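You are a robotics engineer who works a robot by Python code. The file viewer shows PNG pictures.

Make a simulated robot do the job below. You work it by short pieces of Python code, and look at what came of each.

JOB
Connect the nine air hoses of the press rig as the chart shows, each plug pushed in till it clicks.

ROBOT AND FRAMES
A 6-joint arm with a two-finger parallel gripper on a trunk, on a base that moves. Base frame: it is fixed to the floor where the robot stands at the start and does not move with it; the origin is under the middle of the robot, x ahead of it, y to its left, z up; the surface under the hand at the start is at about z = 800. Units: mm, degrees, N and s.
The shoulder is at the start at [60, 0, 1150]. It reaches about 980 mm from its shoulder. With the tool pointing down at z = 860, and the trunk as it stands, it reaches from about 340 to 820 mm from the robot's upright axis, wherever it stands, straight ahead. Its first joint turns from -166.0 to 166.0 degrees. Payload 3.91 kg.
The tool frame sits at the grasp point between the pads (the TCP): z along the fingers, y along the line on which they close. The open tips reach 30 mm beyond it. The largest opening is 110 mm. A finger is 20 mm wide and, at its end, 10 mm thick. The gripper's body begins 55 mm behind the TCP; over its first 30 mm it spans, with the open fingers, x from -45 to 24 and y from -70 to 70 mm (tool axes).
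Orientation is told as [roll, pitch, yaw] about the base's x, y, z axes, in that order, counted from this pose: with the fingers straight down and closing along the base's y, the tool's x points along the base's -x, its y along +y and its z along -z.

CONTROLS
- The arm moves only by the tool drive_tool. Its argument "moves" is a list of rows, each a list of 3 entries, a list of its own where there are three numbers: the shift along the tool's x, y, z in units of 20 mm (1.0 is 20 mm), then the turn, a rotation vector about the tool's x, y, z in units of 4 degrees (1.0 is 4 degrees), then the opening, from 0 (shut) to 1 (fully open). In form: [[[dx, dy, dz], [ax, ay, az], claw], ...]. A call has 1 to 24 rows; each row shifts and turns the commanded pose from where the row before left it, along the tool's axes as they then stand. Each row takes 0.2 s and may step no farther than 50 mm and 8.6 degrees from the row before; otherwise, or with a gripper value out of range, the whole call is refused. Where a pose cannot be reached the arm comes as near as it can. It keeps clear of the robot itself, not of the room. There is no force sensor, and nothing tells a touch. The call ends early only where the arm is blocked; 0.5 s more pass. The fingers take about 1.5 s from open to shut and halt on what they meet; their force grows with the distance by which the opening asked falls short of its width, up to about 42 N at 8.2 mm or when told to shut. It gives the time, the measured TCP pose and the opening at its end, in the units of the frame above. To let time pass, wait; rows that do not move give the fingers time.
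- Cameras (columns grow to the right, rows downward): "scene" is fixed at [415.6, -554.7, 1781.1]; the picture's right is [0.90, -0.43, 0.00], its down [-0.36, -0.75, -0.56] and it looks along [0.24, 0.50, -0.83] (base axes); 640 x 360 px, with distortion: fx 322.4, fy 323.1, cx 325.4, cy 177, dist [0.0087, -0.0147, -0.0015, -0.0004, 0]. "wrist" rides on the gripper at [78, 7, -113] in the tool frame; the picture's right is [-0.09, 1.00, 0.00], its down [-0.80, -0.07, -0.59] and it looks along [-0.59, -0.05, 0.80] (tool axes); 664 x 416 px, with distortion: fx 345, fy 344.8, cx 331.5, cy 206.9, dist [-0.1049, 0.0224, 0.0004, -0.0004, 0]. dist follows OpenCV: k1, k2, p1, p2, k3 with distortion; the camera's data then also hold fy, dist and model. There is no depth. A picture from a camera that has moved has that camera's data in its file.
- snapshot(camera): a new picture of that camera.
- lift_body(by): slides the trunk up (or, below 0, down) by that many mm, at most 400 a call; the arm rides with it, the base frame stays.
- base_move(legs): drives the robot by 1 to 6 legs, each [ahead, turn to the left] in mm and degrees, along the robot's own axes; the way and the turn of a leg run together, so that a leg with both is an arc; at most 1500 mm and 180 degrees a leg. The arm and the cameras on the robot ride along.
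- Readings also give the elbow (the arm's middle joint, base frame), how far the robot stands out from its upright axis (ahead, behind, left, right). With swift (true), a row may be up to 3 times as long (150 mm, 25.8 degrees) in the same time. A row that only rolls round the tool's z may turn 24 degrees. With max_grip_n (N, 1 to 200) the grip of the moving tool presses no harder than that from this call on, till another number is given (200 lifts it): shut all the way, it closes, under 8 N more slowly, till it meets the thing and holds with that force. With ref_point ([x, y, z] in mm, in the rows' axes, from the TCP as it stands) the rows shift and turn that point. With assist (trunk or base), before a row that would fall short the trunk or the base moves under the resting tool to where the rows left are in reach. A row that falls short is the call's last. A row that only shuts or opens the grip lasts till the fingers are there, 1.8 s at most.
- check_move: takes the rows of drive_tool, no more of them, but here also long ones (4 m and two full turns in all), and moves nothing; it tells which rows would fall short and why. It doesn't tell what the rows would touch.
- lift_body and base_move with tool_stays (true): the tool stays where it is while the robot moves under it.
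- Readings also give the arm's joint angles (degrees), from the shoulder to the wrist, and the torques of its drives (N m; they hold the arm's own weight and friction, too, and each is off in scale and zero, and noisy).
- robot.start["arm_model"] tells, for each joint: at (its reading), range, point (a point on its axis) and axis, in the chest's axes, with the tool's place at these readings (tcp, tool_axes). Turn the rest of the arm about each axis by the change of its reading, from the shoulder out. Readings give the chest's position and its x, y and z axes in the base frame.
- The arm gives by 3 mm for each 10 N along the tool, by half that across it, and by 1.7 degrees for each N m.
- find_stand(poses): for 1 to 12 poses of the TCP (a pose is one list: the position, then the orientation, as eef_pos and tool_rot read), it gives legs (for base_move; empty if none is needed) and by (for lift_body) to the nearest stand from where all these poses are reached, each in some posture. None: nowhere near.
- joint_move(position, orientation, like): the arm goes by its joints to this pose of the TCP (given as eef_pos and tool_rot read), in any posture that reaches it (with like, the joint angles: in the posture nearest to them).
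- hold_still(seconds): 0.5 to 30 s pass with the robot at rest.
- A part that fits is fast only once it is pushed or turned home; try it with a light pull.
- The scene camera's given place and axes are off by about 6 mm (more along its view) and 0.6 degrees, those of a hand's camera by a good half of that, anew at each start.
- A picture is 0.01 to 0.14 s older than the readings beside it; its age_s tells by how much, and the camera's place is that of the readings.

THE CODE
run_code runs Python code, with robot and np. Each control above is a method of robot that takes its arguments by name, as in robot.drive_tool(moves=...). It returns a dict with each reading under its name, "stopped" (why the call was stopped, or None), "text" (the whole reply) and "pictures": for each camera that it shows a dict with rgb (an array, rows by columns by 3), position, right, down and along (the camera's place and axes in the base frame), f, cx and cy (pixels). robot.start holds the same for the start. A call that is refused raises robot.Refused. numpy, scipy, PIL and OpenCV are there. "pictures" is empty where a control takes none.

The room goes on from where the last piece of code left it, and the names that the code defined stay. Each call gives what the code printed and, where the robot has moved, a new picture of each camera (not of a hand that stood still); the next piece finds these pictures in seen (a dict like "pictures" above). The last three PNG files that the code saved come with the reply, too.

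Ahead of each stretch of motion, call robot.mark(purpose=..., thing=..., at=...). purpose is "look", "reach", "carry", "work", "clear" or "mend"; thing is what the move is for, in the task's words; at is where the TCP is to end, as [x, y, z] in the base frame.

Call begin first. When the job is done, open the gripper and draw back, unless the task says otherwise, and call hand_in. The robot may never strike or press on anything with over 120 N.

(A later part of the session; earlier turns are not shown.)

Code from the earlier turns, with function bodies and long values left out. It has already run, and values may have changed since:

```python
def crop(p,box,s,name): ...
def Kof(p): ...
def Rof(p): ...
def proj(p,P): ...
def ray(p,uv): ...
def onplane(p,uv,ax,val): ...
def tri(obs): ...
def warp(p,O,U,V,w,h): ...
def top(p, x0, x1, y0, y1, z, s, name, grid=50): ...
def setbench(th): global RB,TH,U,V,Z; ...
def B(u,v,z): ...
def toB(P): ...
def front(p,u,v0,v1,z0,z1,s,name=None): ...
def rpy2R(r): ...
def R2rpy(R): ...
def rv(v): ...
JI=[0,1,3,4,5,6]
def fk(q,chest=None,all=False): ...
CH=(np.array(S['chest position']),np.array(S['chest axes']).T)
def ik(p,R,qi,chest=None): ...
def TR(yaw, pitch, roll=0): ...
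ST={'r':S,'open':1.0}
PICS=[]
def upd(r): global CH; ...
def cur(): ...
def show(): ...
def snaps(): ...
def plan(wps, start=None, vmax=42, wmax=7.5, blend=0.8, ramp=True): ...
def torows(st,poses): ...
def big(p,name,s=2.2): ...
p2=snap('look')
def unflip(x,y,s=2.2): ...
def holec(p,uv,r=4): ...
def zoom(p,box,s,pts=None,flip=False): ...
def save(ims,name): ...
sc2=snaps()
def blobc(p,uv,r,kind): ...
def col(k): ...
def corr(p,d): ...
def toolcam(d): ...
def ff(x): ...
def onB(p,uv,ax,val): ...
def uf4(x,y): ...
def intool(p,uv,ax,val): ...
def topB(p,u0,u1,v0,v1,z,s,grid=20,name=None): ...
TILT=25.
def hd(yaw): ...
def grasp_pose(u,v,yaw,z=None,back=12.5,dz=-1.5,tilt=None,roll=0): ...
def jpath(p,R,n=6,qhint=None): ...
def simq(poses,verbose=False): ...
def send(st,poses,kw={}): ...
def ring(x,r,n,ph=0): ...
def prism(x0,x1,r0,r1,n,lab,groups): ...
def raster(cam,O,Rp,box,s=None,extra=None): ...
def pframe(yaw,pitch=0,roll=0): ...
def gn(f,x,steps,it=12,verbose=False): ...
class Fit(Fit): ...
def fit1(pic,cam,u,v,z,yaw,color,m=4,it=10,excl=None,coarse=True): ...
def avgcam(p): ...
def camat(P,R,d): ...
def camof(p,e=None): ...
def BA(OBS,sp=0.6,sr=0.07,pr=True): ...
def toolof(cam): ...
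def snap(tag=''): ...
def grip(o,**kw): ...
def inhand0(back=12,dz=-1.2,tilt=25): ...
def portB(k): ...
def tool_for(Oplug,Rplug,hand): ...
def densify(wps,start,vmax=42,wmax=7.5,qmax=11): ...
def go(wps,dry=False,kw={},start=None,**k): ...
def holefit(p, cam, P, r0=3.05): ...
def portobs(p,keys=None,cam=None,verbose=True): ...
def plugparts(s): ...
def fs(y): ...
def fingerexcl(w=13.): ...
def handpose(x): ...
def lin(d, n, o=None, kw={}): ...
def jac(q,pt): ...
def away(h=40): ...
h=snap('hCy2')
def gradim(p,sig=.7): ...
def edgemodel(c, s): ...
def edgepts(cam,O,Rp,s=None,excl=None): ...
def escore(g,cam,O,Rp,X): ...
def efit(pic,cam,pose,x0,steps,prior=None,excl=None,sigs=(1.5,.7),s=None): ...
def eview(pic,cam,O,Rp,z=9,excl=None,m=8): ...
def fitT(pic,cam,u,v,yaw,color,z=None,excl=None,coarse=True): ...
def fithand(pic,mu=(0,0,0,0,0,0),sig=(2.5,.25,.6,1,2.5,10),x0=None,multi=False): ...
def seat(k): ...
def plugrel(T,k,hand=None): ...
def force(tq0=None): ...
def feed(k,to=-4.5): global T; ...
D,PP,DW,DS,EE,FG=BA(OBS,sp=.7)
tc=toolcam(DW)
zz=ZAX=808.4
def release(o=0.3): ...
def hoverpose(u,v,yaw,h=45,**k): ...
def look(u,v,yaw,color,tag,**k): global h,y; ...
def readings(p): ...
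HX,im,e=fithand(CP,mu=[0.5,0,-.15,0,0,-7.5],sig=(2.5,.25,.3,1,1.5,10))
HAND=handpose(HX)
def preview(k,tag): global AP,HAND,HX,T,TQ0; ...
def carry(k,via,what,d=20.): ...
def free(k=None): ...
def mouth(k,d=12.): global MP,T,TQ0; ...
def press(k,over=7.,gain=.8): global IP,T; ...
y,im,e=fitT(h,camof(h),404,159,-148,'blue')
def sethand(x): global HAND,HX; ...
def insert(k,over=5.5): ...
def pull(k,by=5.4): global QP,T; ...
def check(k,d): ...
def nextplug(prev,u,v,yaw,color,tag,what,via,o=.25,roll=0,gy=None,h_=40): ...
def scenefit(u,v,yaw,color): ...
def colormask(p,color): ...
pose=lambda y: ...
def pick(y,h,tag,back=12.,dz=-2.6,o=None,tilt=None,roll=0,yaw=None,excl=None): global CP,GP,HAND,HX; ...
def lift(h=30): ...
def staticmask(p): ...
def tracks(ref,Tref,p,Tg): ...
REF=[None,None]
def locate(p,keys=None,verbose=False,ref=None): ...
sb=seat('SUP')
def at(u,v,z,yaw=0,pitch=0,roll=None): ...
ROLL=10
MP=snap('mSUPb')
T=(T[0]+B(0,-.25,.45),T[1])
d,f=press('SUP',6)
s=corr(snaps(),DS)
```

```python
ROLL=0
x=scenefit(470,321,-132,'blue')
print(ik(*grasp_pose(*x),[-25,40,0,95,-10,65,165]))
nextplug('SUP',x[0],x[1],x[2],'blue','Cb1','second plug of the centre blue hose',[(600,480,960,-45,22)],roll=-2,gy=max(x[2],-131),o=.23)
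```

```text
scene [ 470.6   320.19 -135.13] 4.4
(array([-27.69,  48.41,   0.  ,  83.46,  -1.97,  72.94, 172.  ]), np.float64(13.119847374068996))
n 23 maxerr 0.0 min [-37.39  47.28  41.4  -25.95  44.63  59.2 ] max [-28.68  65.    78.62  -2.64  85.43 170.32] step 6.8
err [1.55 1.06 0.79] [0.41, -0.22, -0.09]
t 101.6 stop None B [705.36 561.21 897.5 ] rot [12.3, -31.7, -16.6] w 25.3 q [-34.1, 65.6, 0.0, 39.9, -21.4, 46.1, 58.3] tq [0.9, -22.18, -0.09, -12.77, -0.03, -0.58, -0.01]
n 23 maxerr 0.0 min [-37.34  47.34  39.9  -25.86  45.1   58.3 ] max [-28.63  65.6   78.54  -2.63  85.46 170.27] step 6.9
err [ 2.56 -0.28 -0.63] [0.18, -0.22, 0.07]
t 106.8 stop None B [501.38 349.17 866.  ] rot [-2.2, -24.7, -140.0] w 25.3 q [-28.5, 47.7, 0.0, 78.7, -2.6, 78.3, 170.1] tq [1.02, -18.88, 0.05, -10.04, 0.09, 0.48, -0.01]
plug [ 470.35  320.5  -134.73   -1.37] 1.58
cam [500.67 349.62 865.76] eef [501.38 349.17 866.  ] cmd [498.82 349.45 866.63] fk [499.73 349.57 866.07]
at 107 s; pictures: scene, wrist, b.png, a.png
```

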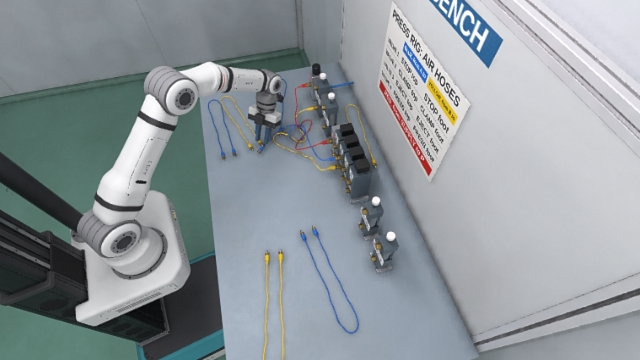

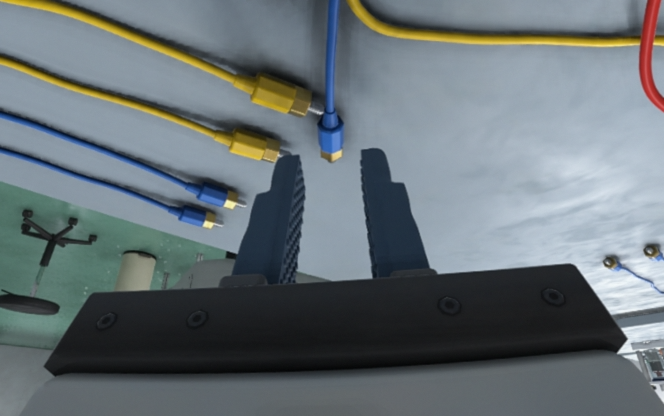

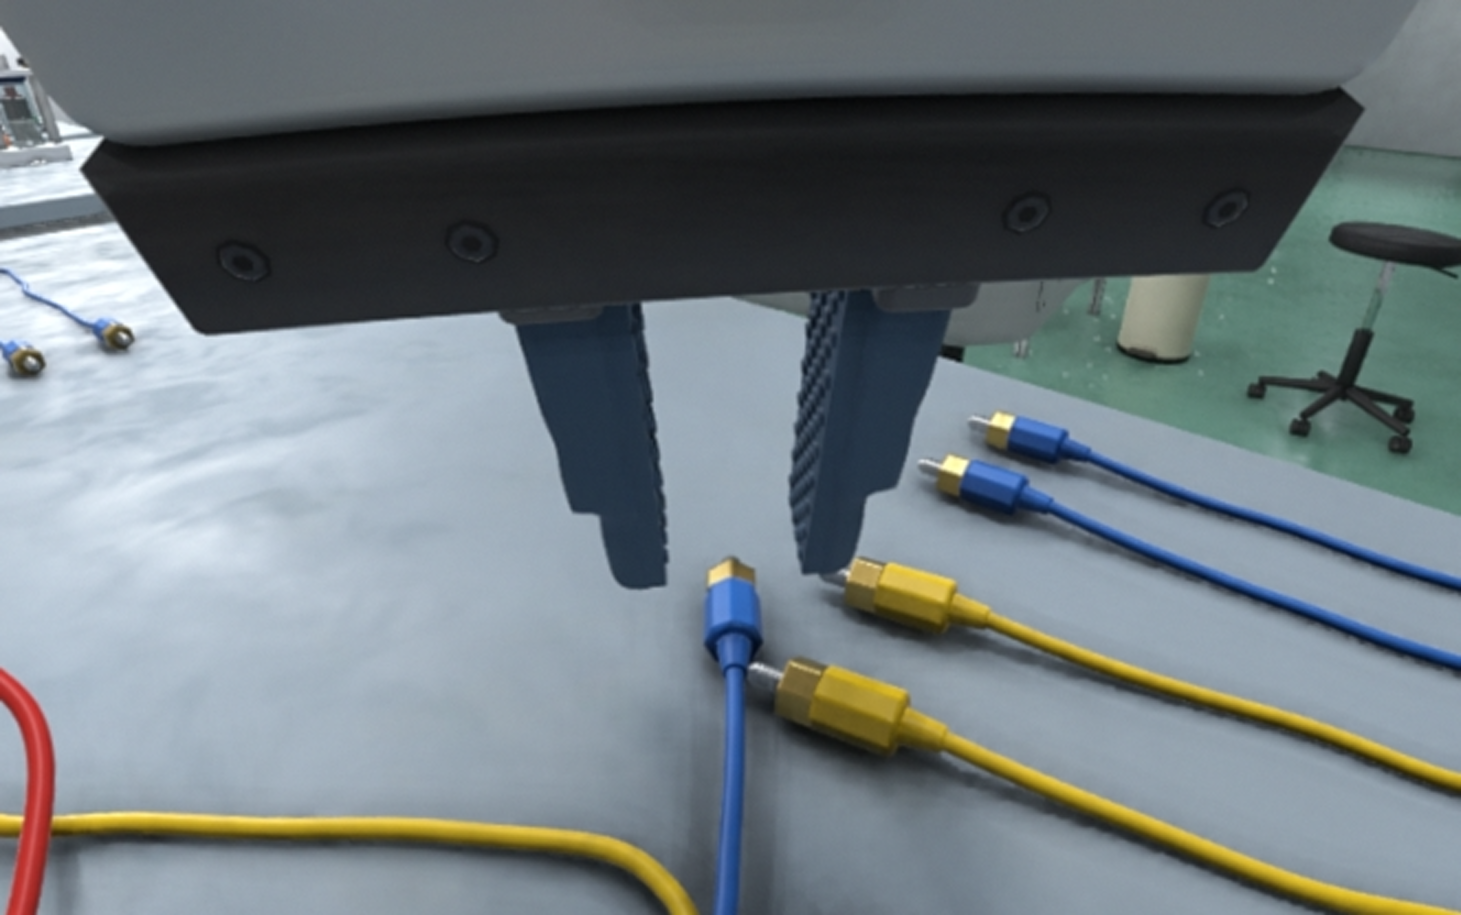

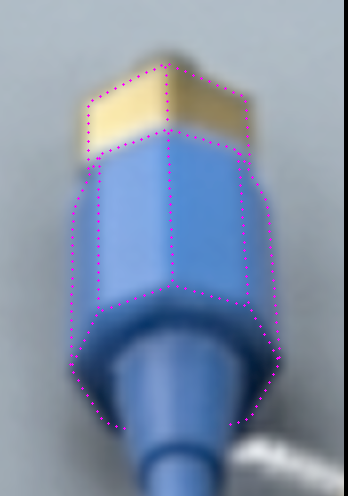

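```python
print(ik(*grasp_pose(y[0],y[1],-133,roll=-3),ST['r']['joint angles']))
robot.mark(purpose='reach',thing='second plug of the centre blue hose',at=grasp_pose(*y[:3])[0].tolist())
im=pick(y,h,'Cb1',roll=-3,yaw=-133,o=.19)
x=carry('CLt',[(510,350,900,-85),(570,410,950,-30),(640,450,958,0)],'blue hose plug to CLAMP top')
```

```text
(array([-27.76,  48.67,   0.  ,  83.31,  -1.26,  73.16, 170.72]), np.float64(2.091403893188678e-12))
n 5 maxerr 0.0 min [-28.5   47.7   78.7   -2.6   73.04 170.1 ] max [-27.71  48.67  83.42  -1.27  78.3  170.69] step 2.0
err [2.57 0.92 1.21] [-0.19, -0.36, -0.23]
t 108.4 stop None B [489.99 337.21 831.5 ] rot [-2.9, -24.8, -142.0] w 12.5 q [-27.7, 48.7, 0.0, 83.1, -1.6, 73.2, 171.1] tq [-0.48, -16.05, -0.16, -7.37, 0.99, 0.41, 0.04]
cam [489.64 337.78 831.22] eef [489.99 337.21 831.5 ] cmd [487.42 336.29 830.29] fk [489.41 336.22 831.63]
dtq [-1.5   2.83 -0.21  2.67  0.9  -0.07  0.05]
hand [ 1.84  0.01 -0.99  0.51 -0.94 -5.19] 1.45
n 25 maxerr 0.0 min [-38.15  37.26  55.98 -29.54  50.37  48.3 ] max [-27.7   50.39  83.35  -1.28  78.54 171.1 ] step 9.3
err [-0.05  1.19 -2.13] [0.11, 0.12, 0.04]
t 114.3 stop None B [687.42 455.08 971.6 ] rot [0.1, -25.8, -10.0] w 12.4 q [-29.4, 50.3, 0.0, 56.4, -19.6, 54.3, 48.2] tq [1.0, -20.4, 0.05, -12.8, -0.16, -0.45, 0.01]
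CLt [336.19 208.97] [0.32 1.58] [  2.97   0.39 123.  ] True
PRt [141.12 223.6 ] [0.16 1.7 ] [  2.97   0.73 184.  ] True
PRf [173.43  93.55] [0.   1.61] [  2.78   0.85 166.  ] True
locate ['CLt', 'PRt', 'PRf'] tracks 0 shift [-0.37 -0.08 -0.72] [ 0.08  0.04 -0.02] res med/max [0.07 0.15]
cam [686.7  453.99 971.92] eef [687.42 455.08 971.6 ] cmd [687.47 453.89 973.73] fk [686.88 454.12 971.66]
hand now [ 1.77 -0.01 -0.91  0.27 -0.99 -5.26] was [ 1.84  0.   -0.99  0.   -0.94 -5.19] 1.23
plug-seat [-20.72   0.44  -2.11] yaw 0.05 pitch -0.18
at 114 s; pictures: scene, wrist, b.png, a.png, c.png
```

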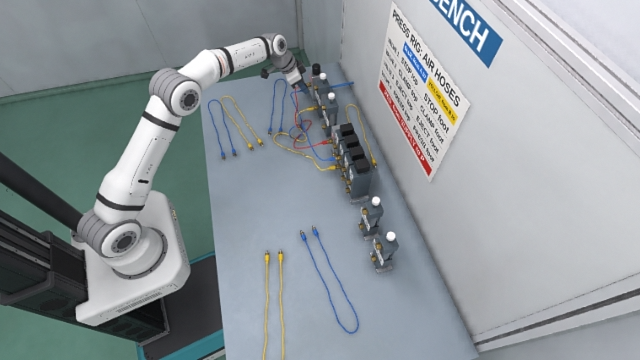

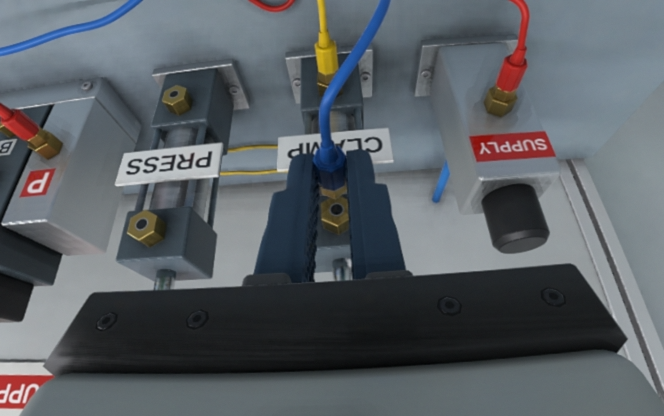

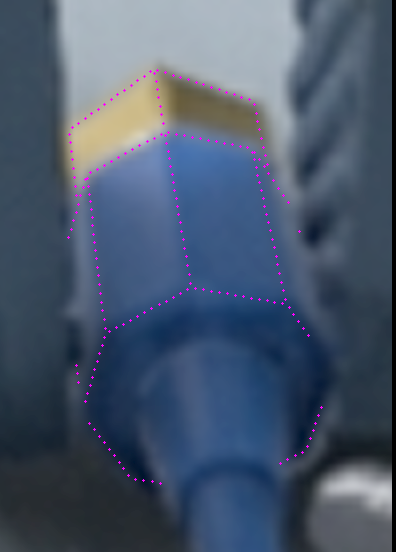

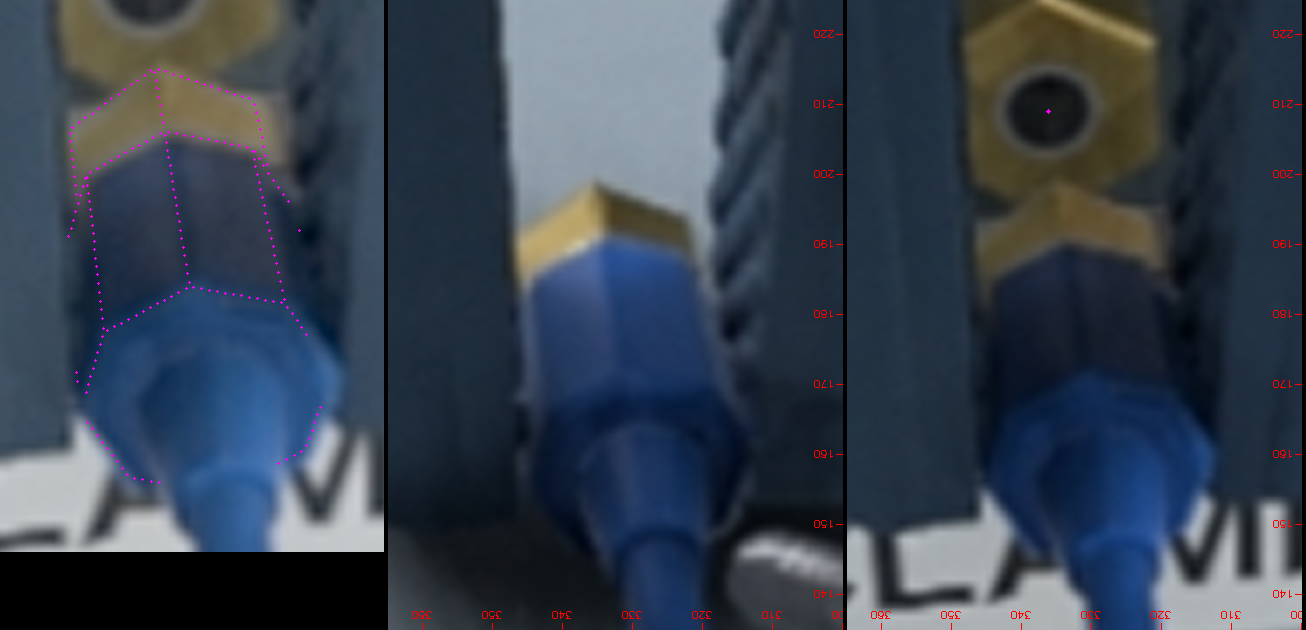

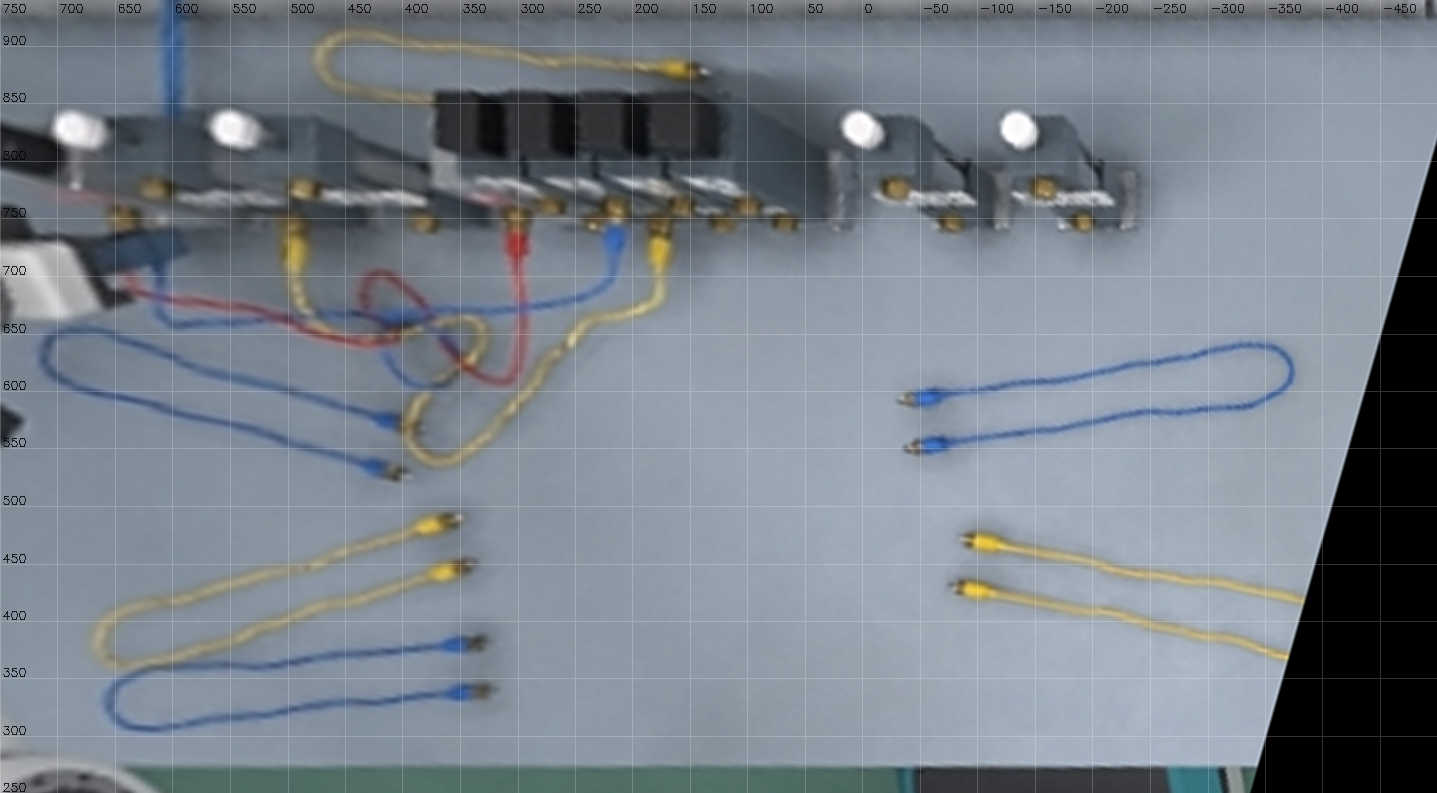

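```python
insert('CLt')
```

```text
err [1.78 0.18 0.87] [-0.47, -0.08, -0.02]
t 115.3 stop None B [697.24 454.07 974.6 ] rot [-0.5, -26.1, -9.8] w 12.4 q [-29.1, 51.8, 0.0, 53.1, -19.9, 56.1, 47.3] tq [0.96, -20.97, -0.05, -12.01, -0.27, -0.59, 0.07]
locate ['PRt', 'PRf'] tracks 112 shift [-0.33  0.18  0.53] [-0.18 -0.01  0.07] res med/max [0.28 5.83]
plug-seat [-11.34   0.18   1.08] yaw 0.10 pitch 0.16
err [-5.7  -0.83  0.96] [0.09, 1.04, 0.06]
t 117.3 stop None B [707.27 453.1  974.4 ] rot [-0.1, -24.9, -9.9] w 12.4 q [-28.2, 54.4, 0.0, 47.9, -17.6, 58.9, 44.7] tq [5.78, -22.43, 0.07, -17.33, -2.19, -3.51, 0.02]
force [15.97  2.97  1.9 ]
locate ['PRt', 'PRf'] tracks 107 shift [-0.83  1.32 -0.23] [-0.07 -0.1   0.06] res med/max [ 0.56 40.61]
plug-seat [-1.31  0.41  0.22] yaw 0.14 pitch -0.96
err [ 5.68 -0.7   1.56] [0.38, -0.43, 0.22]
t 118.2 stop None B [706.84 453.23 974.4 ] rot [0.5, -26.3, -10.0] w 12.4 q [-28.4, 52.7, 0.0, 51.4, -19.0, 55.9, 46.2] tq [-0.56, -21.3, -0.15, -9.38, 0.67, 1.82, 0.08]
force [-11.62  -5.01   0.94]
locate ['PRt', 'PRf'] tracks 106 shift [-1.08  0.05 -0.23] [-0.08 -0.02  0.02] res med/max [ 0.42 30.89]
plug-seat [-1.6   0.33  0.26] yaw 0.33 pitch 0.40
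HOLDS CLt
at 118 s; pictures: scene, wrist, a.png
```

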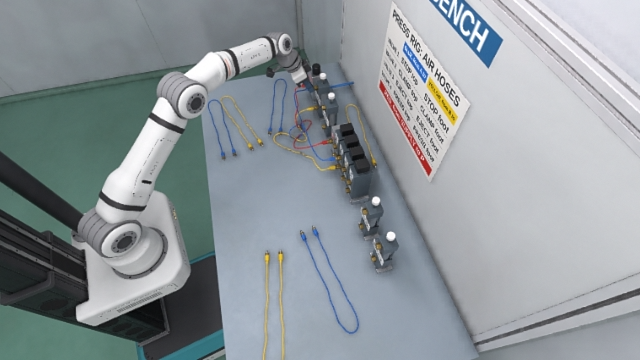

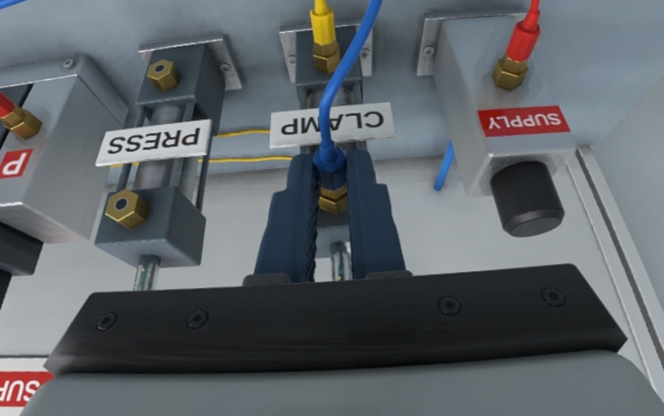

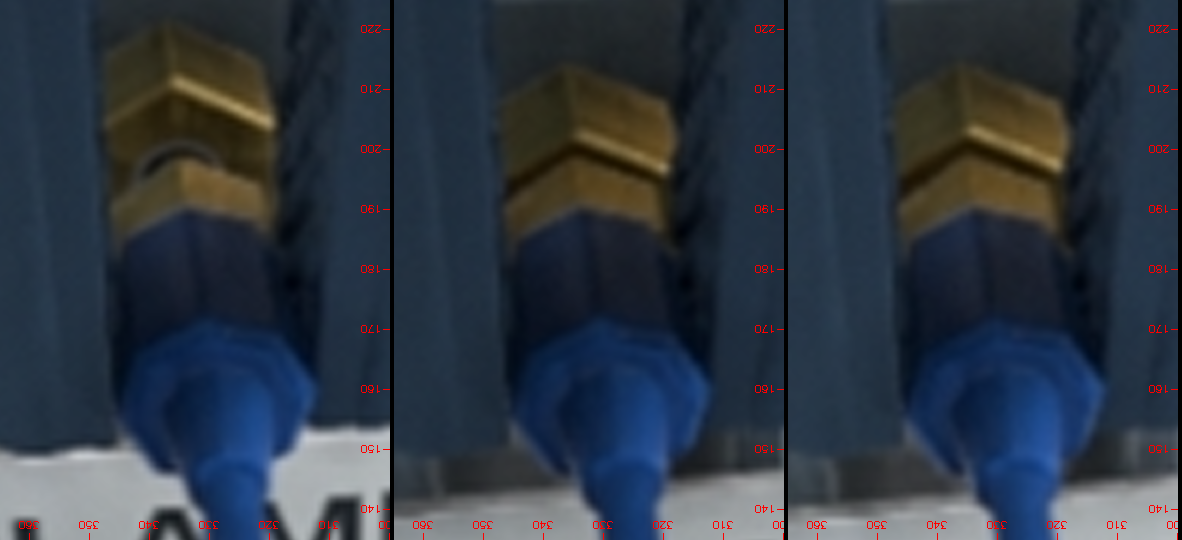

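```python
byt={p['tag']:p for p in PICS}
pS=byt['preSUP'];pT=byt['preCLt'];pQ=byt['qCLt'];pB=byt['pre2B']
cS=camat(*locate(pS,['SUP']),DW);cS['rgb']=pS['rgb'];cT=camat(*locate(pT,['CLt','PRt','PRf']),DW);cT['rgb']=pT['rgb']
save([zoom(pS,(380,150,560,270),5),zoom(pT,(410,130,520,230),5)],'a.png')
s2=corr(sc2,DS)
save([zoom(sc2,(340,70,365,95),14),zoom(sc2,(345,150,400,210),12)],'b.png')
save([zoom(byt['hr2'],(0,180,260,360),3),zoom(byt['hCb2'],(130,210,400,300),3)],'c.png')
```

```text
locate ['SUP'] tracks 0 shift [ 0.13 -0.19  0.36] [-0. -0. -0.] res med/max [0.01 0.01]
locate ['CLt', 'PRt', 'PRf'] tracks 0 shift [-0.37 -0.08 -0.72] [ 0.08  0.04 -0.02] res med/max [0.07 0.15]
at 118 s; pictures: a.png, b.png, c.png
```

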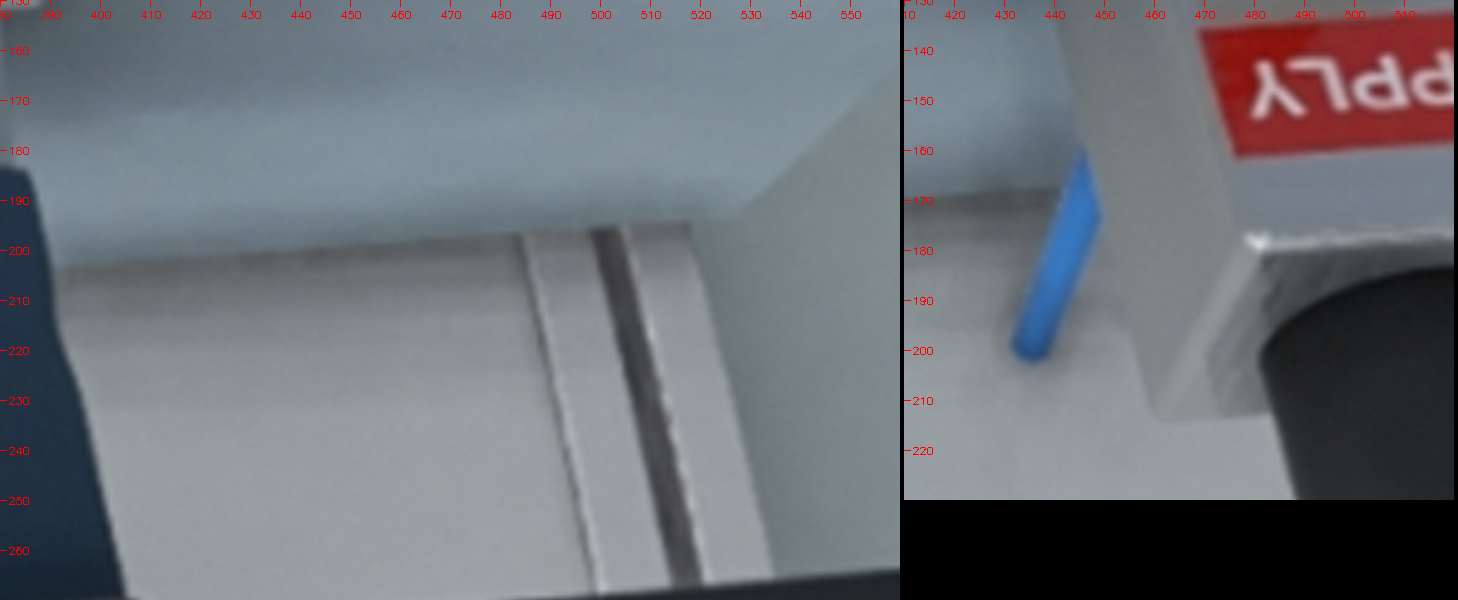

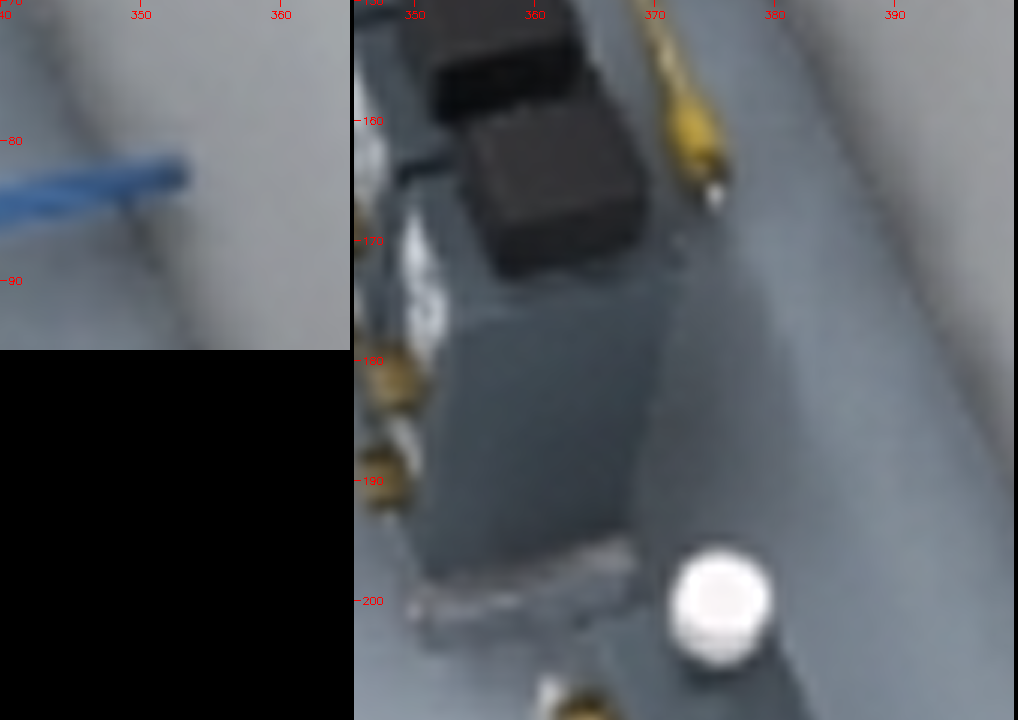

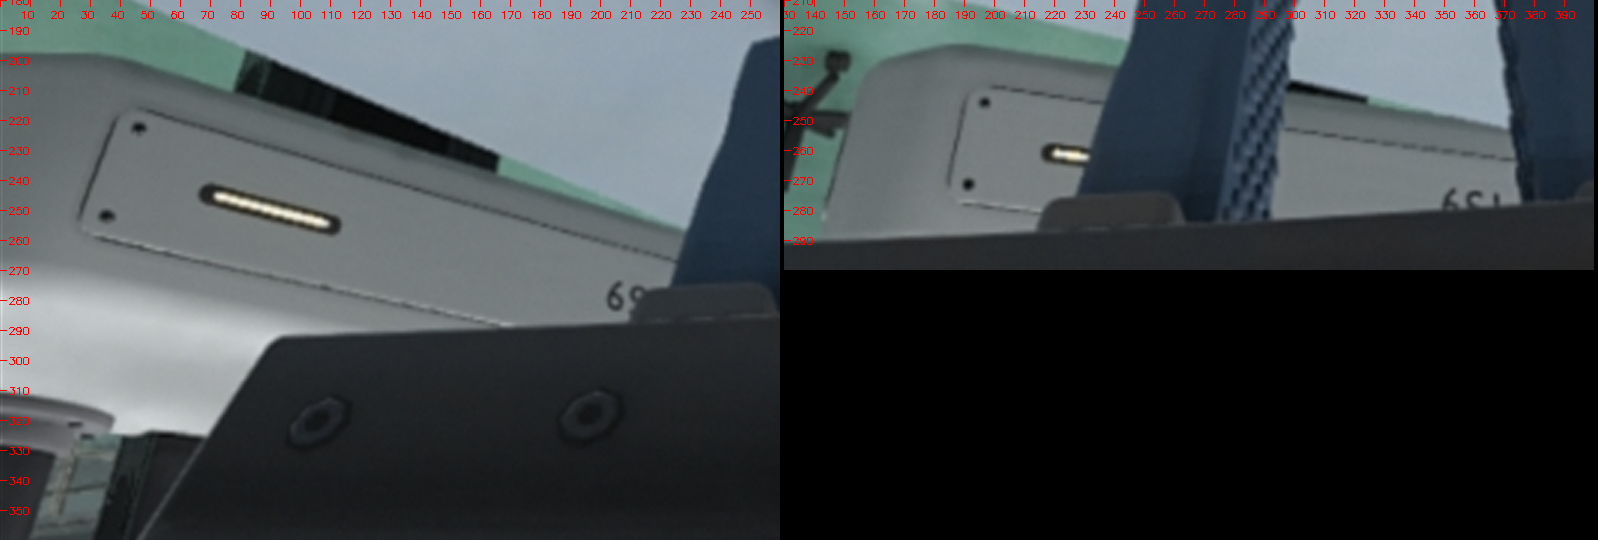

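```python
print('table back edge',[onB(cS,uv,2,802.2) for uv in[(392,203),(470,197),(518,194.2)]],onB(cT,(420,170),2,802.2))
X,res=tri([(cT,(435.7,199.8)),(s2,(352.8,82.4))]);print('pipe end',toB(X),res)
X,res=tri([(s2,(377.3,87.5)),(camof(p2),unflip(479,580)),(camof(byt['mid1']),unflip(750,478))]);print('chart L',toB(X),res)
X,res=tri([(s2,(430,182)),(camof(p2),unflip(953,541)),(camof(byt['mid1']),unflip(1298,503))]);print('chart R',toB(X),res)
print('valve4 side',[onB(s2,uv,1,19.5) for uv in[(353,177),(371.5,172.5),(367.5,194.5),(351,198.5)]],'solenoid',[onB(s2,uv,1,28) for uv in[(356.5,169),(369.3,166),(369,170.5),(357.3,173)]])
c_a=camof(byt['hr2']);c_b=camof(byt['hCb2'])
Xa,ra=tri([(c_a,(46.3,222.5)),(c_b,(196.7,244))]);Xb,rb=tri([(c_a,(35.7,252)),(c_b,(191.2,271.2))]);print('chest screws (base frame)',Xa,ra,Xb,rb)
print('chest lower edge',onplane(c_a,(40,199),0,Xa[0]-8),onplane(c_b,(195,224.5),0,Xa[0]-8),onplane(c_b,(350,248),0,Xa[0]-8))
x,F,e=fit1(dict(s2),s2,878,141,zz,-95,'yellow',1);print('hidden plug',x,e)
# hand size from the wrist picture: the white housing's edge
print([onplane(tc,unflip(*uv),0,xx) for xx in(22,26) for uv in[(100,135),(15,30),(1345,85),(1410,10)]])
sp=corr(snaps(),DS)
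hp=byt['preCLt']
Pt,Rt=cur()
def box(x0,x1,y0,y1,z0,z1): return np.array([[x,y,z] for x in(x0,x1) for y in(y0,y1) for z in(z0,z1)],float)
pts=np.vstack([box(-22,22,-57,57,-108,-77),box(-45,-22,-18,18,-94,-58),box(-24,24,-52,52,-76,-58)])
save([zoom(sc2,(160,105,230,175),12,proj(s2,p2['tcp']+pts@p2['R'].T))],'a.png')
```

```text
table back edge [array([924.64, 615.65, 802.2 ]), array([923.6 , 703.32, 802.2 ]), array([925.69, 759.35, 802.2 ])] [930.52 550.56 802.2 ]
pipe end [930.58 561.18 843.64] [array([-1. , -1.1]), array([ 0. , -0.4])]
chart L [ 930.07  332.15 1008.7 ] [array([-0.3, -0.9]), array([-0.7, -0.3]), array([-0.6, -0.8])]
chart R [ 930.83  -86.28 1010.16] [array([-0. ,  0.2]), array([0.1, 0.4]), array([ 0.2, -0.3])]
valve4 side [array([738.39,  19.5 , 962.16]), array([798.7 ,  19.5 , 962.66]), array([802.28,  19.5 , 827.44]), array([742.33,  19.5 , 828.25])] solenoid [array([750.21,  28.  , 988.53]), array([791.28,  28.  , 988.49]), array([793.48,  28.  , 963.73]), array([754.97,  28.  , 965.29])]
chest screws (base frame) [190.42 162.81 786.6 ] [array([ 0. , -0.1]), array([-0. ,  0.1])] [190.79 162.69 818.08] [array([ 0. , -0.1]), array([-0. ,  0.1])]
chest lower edge [182.42 174.7  761.28] [182.42 169.78 760.35] [182.42 -23.3  760.08]
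hidden plug [877.86 143.17 -94.2 ] 5.818201995748296
[array([ 22.  ,  51.04, -78.39]), array([ 22.  ,  52.08, -86.52]), array([ 22.  , -50.99, -77.89]), array([ 22.  , -52.71, -84.23]), array([ 26.  ,  47.94, -80.4 ]), array([ 26.  ,  48.9 , -87.95]), array([ 26.  , -46.84, -79.93]), array([ 26.  , -48.44, -85.82])]
at 118 s; pictures: a.png
```

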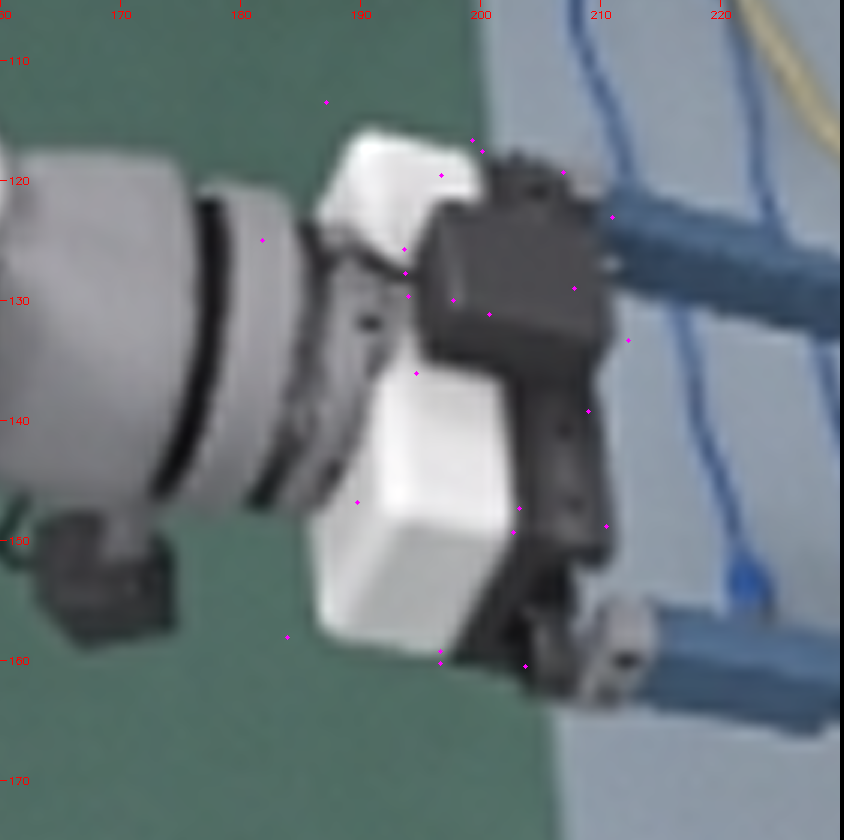

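```python
def boxpts(x0,x1,y0,y1,z0,z1,n=4): return np.array([[x,y,z] for x in np.linspace(x0,x1,n) for y in np.linspace(y0,y1,n) for z in np.linspace(z0,z1,n)])
HANDPTS={'white':boxpts(-24,24,-55.5,55.5,-104,-76),'rail':boxpts(-24,24,-52.5,52.5,-76,-57),'motor':boxpts(-47,-22,-19,19,-95,-57),'cam':boxpts(55,100,-13,28,-150,-97),'fing':boxpts(-10,10,-31,31,-57,0)}
OBST={'valves':(741,801,19,224,800,963),'sol':(749,793,26,217,960,989),'Pblock':(741,801,224,266,800,936),'wall':(930.3,1000,-900,900,700,2000)}
for k in('CL','PR','ST','EJ'):
    v=D['v'+k];OBST[k]=(739,787,v-23,v+23,800,968);OBST[k+'k']=(750,774,v-12,v+12,960,1011)
def bdist(P,b):
    lo=np.array(b[0::2]);hi=np.array(b[1::2]);return np.linalg.norm(np.maximum(np.maximum(lo-P,P-hi),0),axis=-1)
def clear(p,R,q=None,ch=None):
    out={}
    for n,X in HANDPTS.items():
        P=toB(p+X@R.T)
        for o,b in OBST.items(): out[n+'/'+o]=bdist(P,b).min()
    if q is not None:
        _,_,pts=fk(q,ch,True);el,wr_=pts[2],pts[4]
        for n,P,r in(('forearm',toB(np.linspace(el,wr_,60)),46),('wrist',toB(np.linspace(p-105*R[:,2],wr_,20)),42),('j6',toB(wr_[None]),66)):
            for o,b in OBST.items(): out[n+'/'+o]=bdist(P,b).min()-r
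    return [(k,round(float(v),1)) for k,v in sorted(out.items(),key=lambda t:t[1])[:6]]
ch=(CH[0]+[120,0,75],CH[1])
for tilt in(25,21):
  for ro,off in((5,-3),(4,-4)):
    G,R=grasp_pose(878+off,143,-90,tilt=tilt,roll=ro,back=12,dz=-1)
    for dz in(0,40,230):
        q,e=ik(G+[0,0,dz],R,[-8,70,0,45,-25,70,122],ch);print(tilt,ro,dz,q[JI],round(e,1),clear(G+[0,0,dz],R,q,ch))
```

```text
25 5 0 [ -8.14  67.65  56.17 -28.63  62.83 124.04] 0.0 [('white/wall', 7.2), ('white/valves', 7.5), ('j6/wall', 7.7), ('rail/wall', 8.7), ('white/Pblock', 9.3), ('j6/sol', 12.0)]
25 5 40 [ -8.14  64.05  56.99 -27.99  65.27 122.57] 0.0 [('white/wall', 7.2), ('j6/wall', 7.7), ('white/valves', 8.1), ('rail/wall', 8.7), ('white/Pblock', 10.8), ('rail/valves', 12.7)]
25 5 230 [ -8.14  53.06  48.57 -25.45  82.65 113.53] 0.0 [('white/wall', 7.2), ('j6/wall', 7.7), ('rail/wall', 8.7), ('wrist/wall', 23.7), ('fing/wall', 26.1), ('forearm/wall', 27.7)]
25 4 0 [ -8.07  68.08  55.19 -27.95  64.04 123.02] 0.0 [('j6/wall', 5.0), ('white/wall', 6.7), ('rail/wall', 8.5), ('white/valves', 8.7), ('white/Pblock', 10.1), ('rail/valves', 13.4)]
25 4 40 [ -8.07  64.48  56.03 -27.36  66.49 121.61] 0.0 [('j6/wall', 5.0), ('white/wall', 6.7), ('rail/wall', 8.5), ('white/valves', 9.3), ('white/Pblock', 11.3), ('rail/valves', 13.4)]
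25 4 230 [ -8.07  53.65  47.39 -25.07  83.99 112.75] 0.0 [('j6/wall', 5.0), ('white/wall', 6.7), ('rail/wall', 8.5), ('wrist/wall', 22.6), ('forearm/wall', 25.0), ('fing/wall', 26.8)]
21 5 0 [ -7.    66.18  58.25 -25.12  59.69 121.56] 0.0 [('white/valves', 7.3), ('white/wall', 7.6), ('j6/wall', 8.2), ('j6/sol', 8.5), ('white/Pblock', 8.8), ('rail/wall', 9.0)]
21 5 40 [ -7.    62.63  58.92 -24.45  62.3  120.18] 0.0 [('white/wall', 7.6), ('white/valves', 8.1), ('j6/wall', 8.2), ('rail/wall', 9.0), ('white/Pblock', 12.4), ('rail/valves', 12.6)]
21 5 230 [ -7.    51.75  50.1  -21.82  80.45 112.04] 0.0 [('white/wall', 7.6), ('j6/wall', 8.2), ('rail/wall', 9.0), ('wrist/wall', 24.0), ('fing/wall', 26.3), ('forearm/wall', 28.2)]
21 4 0 [ -6.94  66.61  57.27 -24.44  60.97 120.6 ] 0.0 [('j6/wall', 5.5), ('white/wall', 7.0), ('white/valves', 8.5), ('rail/wall', 8.8), ('white/Pblock', 9.7), ('j6/sol', 11.0)]
21 4 40 [ -6.94  63.07  57.94 -23.83  63.58 119.28] 0.0 [('j6/wall', 5.5), ('white/wall', 7.0), ('rail/wall', 8.8), ('white/valves', 9.3), ('white/Pblock', 13.1), ('rail/valves', 13.4)]
21 4 230 [ -6.94  52.35  48.91 -21.44  81.84 111.35] 0.0 [('j6/wall', 5.5), ('white/wall', 7.0), ('rail/wall', 8.8), ('wrist/wall', 22.9), ('forearm/wall', 25.5), ('fing/wall', 26.9)]
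at 118 s; pictures: none, as the robot has not moved
```

```python
robot.mark(purpose='clear',thing='blue plug in CLAMP top',at=away()[0].tolist())
release(.23)
Gh,Rh=grasp_pose(875,143,-90,tilt=22,roll=5,back=12,dz=-1)
robot.mark(purpose='reach',thing='plug of the yellow hose behind the valves',at=Gh.tolist())
go([away(),(B(630,350,1015),TR(-35,23,2),None),(B(650,170,1010),Rh,None)])
r=upd(robot.lift_body(by=75));show()
r=upd(robot.base_move(legs=[[120,0]]));print(r['text']);ST['cmd']=None
b1=snap('base1');big(b1,'a.png');readings(b1)
```

```text
err [ 1.45 -1.39  0.79] [0.57, 0.14, -0.04]
t 119.0 stop None B [707.16 452.57 974.6 ] rot [0.6, -25.7, -10.3] w 26.1 q [-28.3, 53.1, 0.0, 50.2, -18.3, 57.0, 45.9] tq [0.8, -20.47, -0.09, -12.73, -0.19, -0.39, 0.1]
n 17 maxerr 0.0 min [-29.41  35.22  50.2  -25.09  57.    45.9 ] max [-12.3   53.1   76.93 -18.3   73.49 121.02] step 7.4
err [0.42 0.23 0.  ] [0.56, 0.16, -0.19]
t 122.9 stop None B [ 650.42  170.23 1010.  ] rot [5.1, -21.4, -102.1] w 26.1 q [-12.2, 35.6, 0.0, 76.3, -22.7, 73.4, 120.7] tq [0.74, -17.38, 0.01, -11.56, -0.27, 0.12, 0.0]
t 124.3 stop None B [ 651.59  169.93 1082.5 ] rot [5.3, -21.5, -101.9] w 26.1 q [-12.2, 35.7, 0.0, 76.4, -22.7, 73.3, 120.7] tq [0.89, -17.58, 0.01, -11.84, -0.18, 0.17, 0.0]
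clock: 126.2
eef_pos: [790.6, 53.2, 1085.4]
tool_rot: [5.3, -21.5, -101.9]
gripper_width: 26.1
joint angles: [-12.2, 35.6, 0.0, 76.3, -22.7, 73.4, 120.7]
joint torques: [1.02, -17.18, -0.11, -11.4, -0.23, 0.0, 0.04]
elbow: [436.7, 56.4, 1376.3]
trunk travel left (down, up): [-500.0, 110.0]
robot x, y, heading: [120.3, 0.0, 0.0]
stands out: [729.0, 260.0, 263.0, 263.0]
chest position: [120.7, -0.3, 1074.2]
chest axes: [[1.0, 0.0, 0.0001], [0.0, 1.0, 0.0], [-0.0001, 0.0, 1.0]]
cam [ 768.71  190.93 1084.64] eef [ 769.35  189.68 1085.4 ] cmd None fk [ 769.36  190.38 1084.67]
at 126 s; pictures: scene, wrist, a.png
```

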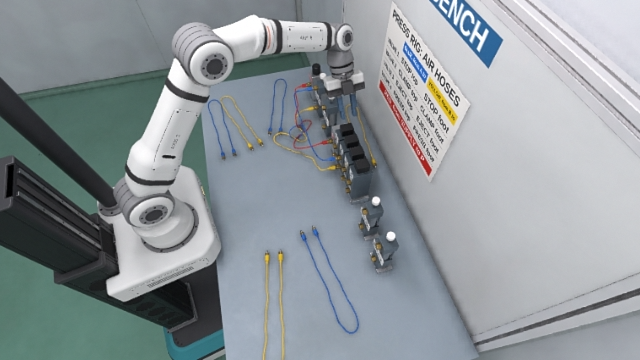

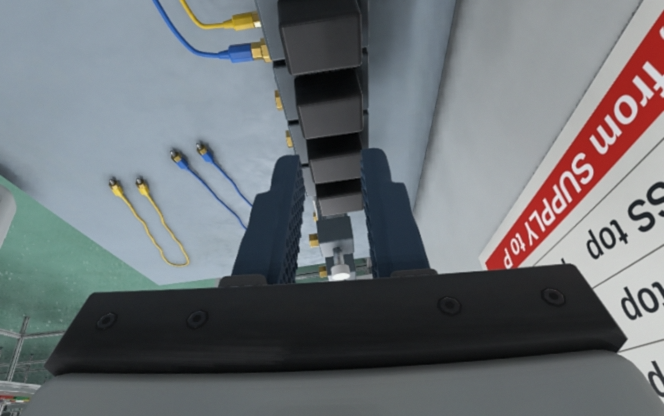

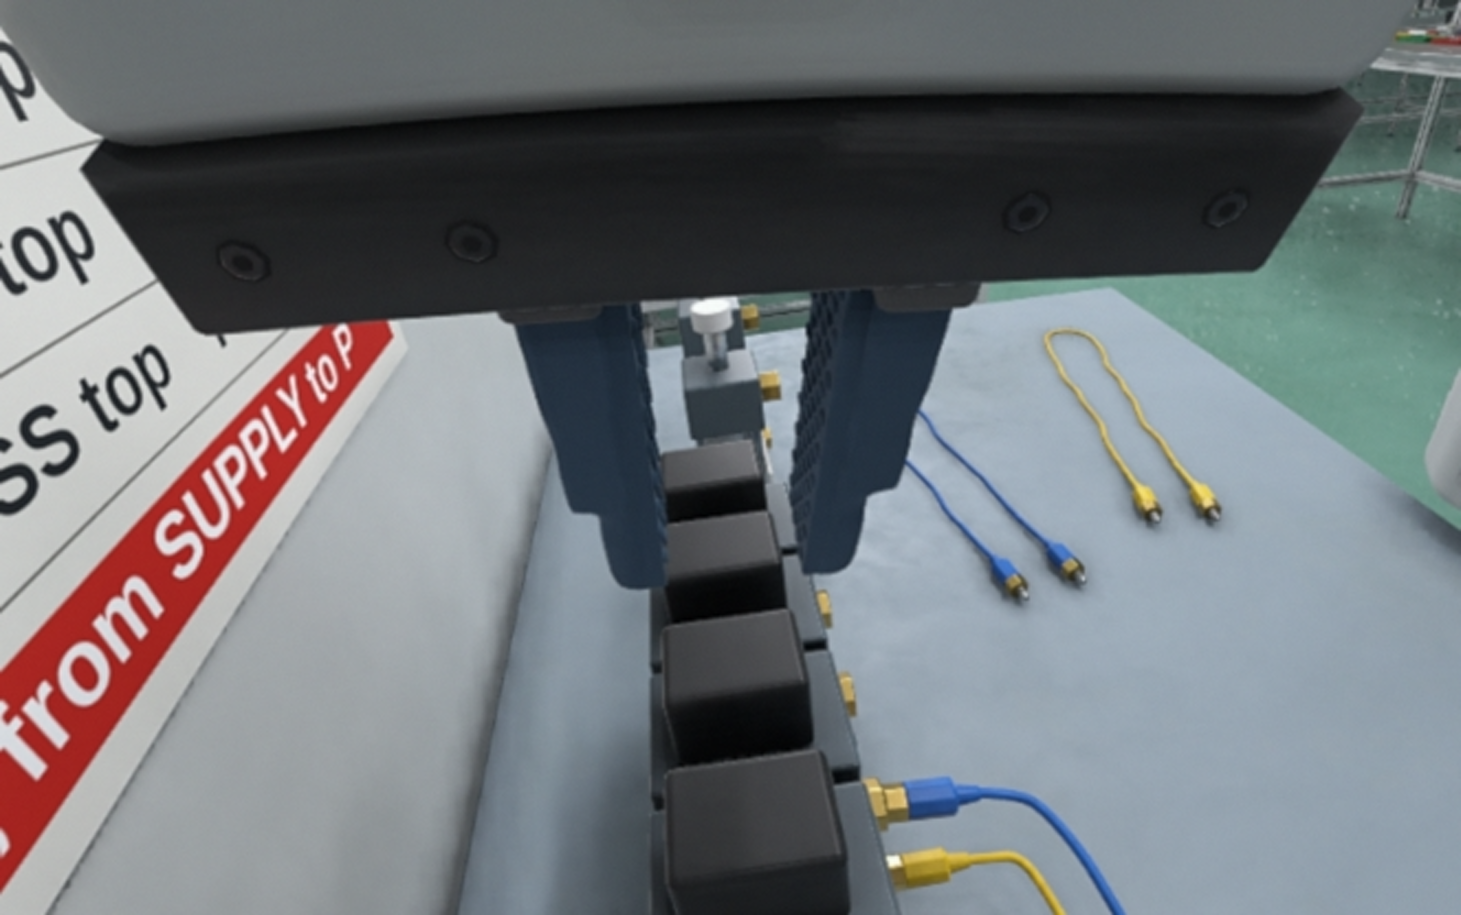

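```python
c=camof(b1)
print('valve back top',[onB(c,unflip(*uv),2,962.5) for uv in[(652,815),(652,675),(650,590)]],'front',onB(c,unflip(866,783),2,962.5))
print('chart corner',onB(c,unflip(408,347),2,1010),onB(c,unflip(50,915),2,1009.5),'knob',onB(c,blobc(b1,unflip(712,316),9,'white'),2,1004),toB(PP['kST']))
print('2A',onB(c,unflip(885,800),2,901.4),'table edge',onB(c,unflip(460,900),2,802.2))
for k,(u,v,yaw,cl) in{'Rb1':(549,-48,98,'blue'),'Rb2':(591,-42,98,'blue'),'Ry1':(430,-82,80,'yellow'),'Ry2':(471,-94,80,'yellow')}.items():
    print(k,fit1(b1,c,u,v,zz,yaw,cl,3)[0],scenefit(u,v,yaw,cl))
ST['cmd']=avgcam(b1)
Hh=Gh+[0,0,150]
q,e=ik(Hh,Rh,ST['r']['joint angles']);print(toB(Hh),clear(Hh,Rh,q))
ps=go([(Gh+B(-12,0,235),Rh,None,30),(Gh+B(0,0,200),Rh,None,22),(Hh,Rh,None,18)],dry=True);print([clear(p_,R_)[0] for p_,R_,_ in ps])
```

```text
valve back top [array([804.52, 175.87, 962.5 ]), array([804.3 , 123.15, 962.5 ]), array([805.01,  79.82, 962.5 ])] front [743.28 175.73 962.5 ]
chart corner [ 933.53  -93.94 1010.  ] [ 931.48  215.76 1009.5 ] knob [ 761.69  -98.28 1004.  ] [ 761.89  -96.64 1003.53]
2A [729.54 143.91 901.4 ] table edge [928.5  104.96 802.2 ]
scene [550.83 -47.71  98.77] 4.9
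Rb1 [551.02 -51.45 100.  ] [550.83 -47.71  98.77]
scene [591.78 -40.93  99.02] 4.8
Rb2 [592.38 -45.21 100.26] [591.78 -40.93  99.02]
scene [430.16 -86.52  79.  ] 5.9
Ry1 [428.72 -91.08  81.22] [430.16 -86.52  79.  ]
scene [470.73 -95.06  79.61] 6.1
Ry2 [470.07 -98.73  80.56] [470.73 -95.06  79.61]
[872.86 164.93 981.88] [('white/wall', 7.5), ('j6/wall', 8.1), ('rail/wall', 9.0), ('wrist/wall', 23.9), ('fing/wall', 26.2), ('forearm/wall', 28.1)]
n 11 maxerr 0.0 min [-12.2   35.6   52.83 -23.59  72.51 113.67] max [ -7.26  55.61  76.3  -22.7   78.85 120.7 ] step 6.4
[('fing/sol', 89.1), ('fing/sol', 85.7), ('white/wall', 66.5), ('white/wall', 41.6), ('white/wall', 22.3), ('white/wall', 12.3), ('white/wall', 8.4), ('white/wall', 7.6), ('white/wall', 7.5), ('white/wall', 7.5), ('white/wall', 7.5)]
at 126 s; pictures: none, as the robot has not moved
```

```python
OBST['valves']=(741,804,19,224,800,963);OBST['Pblock']=(741,804,224,266,800,936);OBST['wall']=(931,1000,-900,900,700,2000)
Gh,Rh=grasp_pose(876.3,141,-90,tilt=22,roll=5,back=12,dz=-1);Hh=Gh+[0,0,140]
robot.mark(purpose='reach',thing='plug of the yellow hose behind the valves',at=Gh.tolist())
go([(Gh+B(-14,0,235),Rh,None,30),(Gh+B(0,0,200),Rh,None,22),(Hh,Rh,None,18)])
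b2=snap('gap1');big(b2,'a.png');readings(b2)
```

```text
n 11 maxerr 0.0 min [-12.2   35.6   52.61 -23.73  71.58 113.55] max [ -7.08  56.29  76.3  -22.7   78.71 120.7 ] step 6.9
err [ 0.84 -0.01 -1.28] [-0.17, 0.12, -0.02]
t 128.9 stop None B [875.   162.92 970.6 ] rot [5.3, -22.1, -102.0] w 26.1 q [-7.1, 56.8, 0.0, 55.1, -23.8, 71.8, 116.3] tq [0.91, -21.16, -0.08, -11.13, -0.22, 0.03, 0.03]
cam [875.27 164.9  969.68] eef [875.   162.92 970.6 ] cmd [874.16 162.93 971.88] fk [875.55 163.34 969.39]
at 129 s; pictures: scene, wrist, a.png
```

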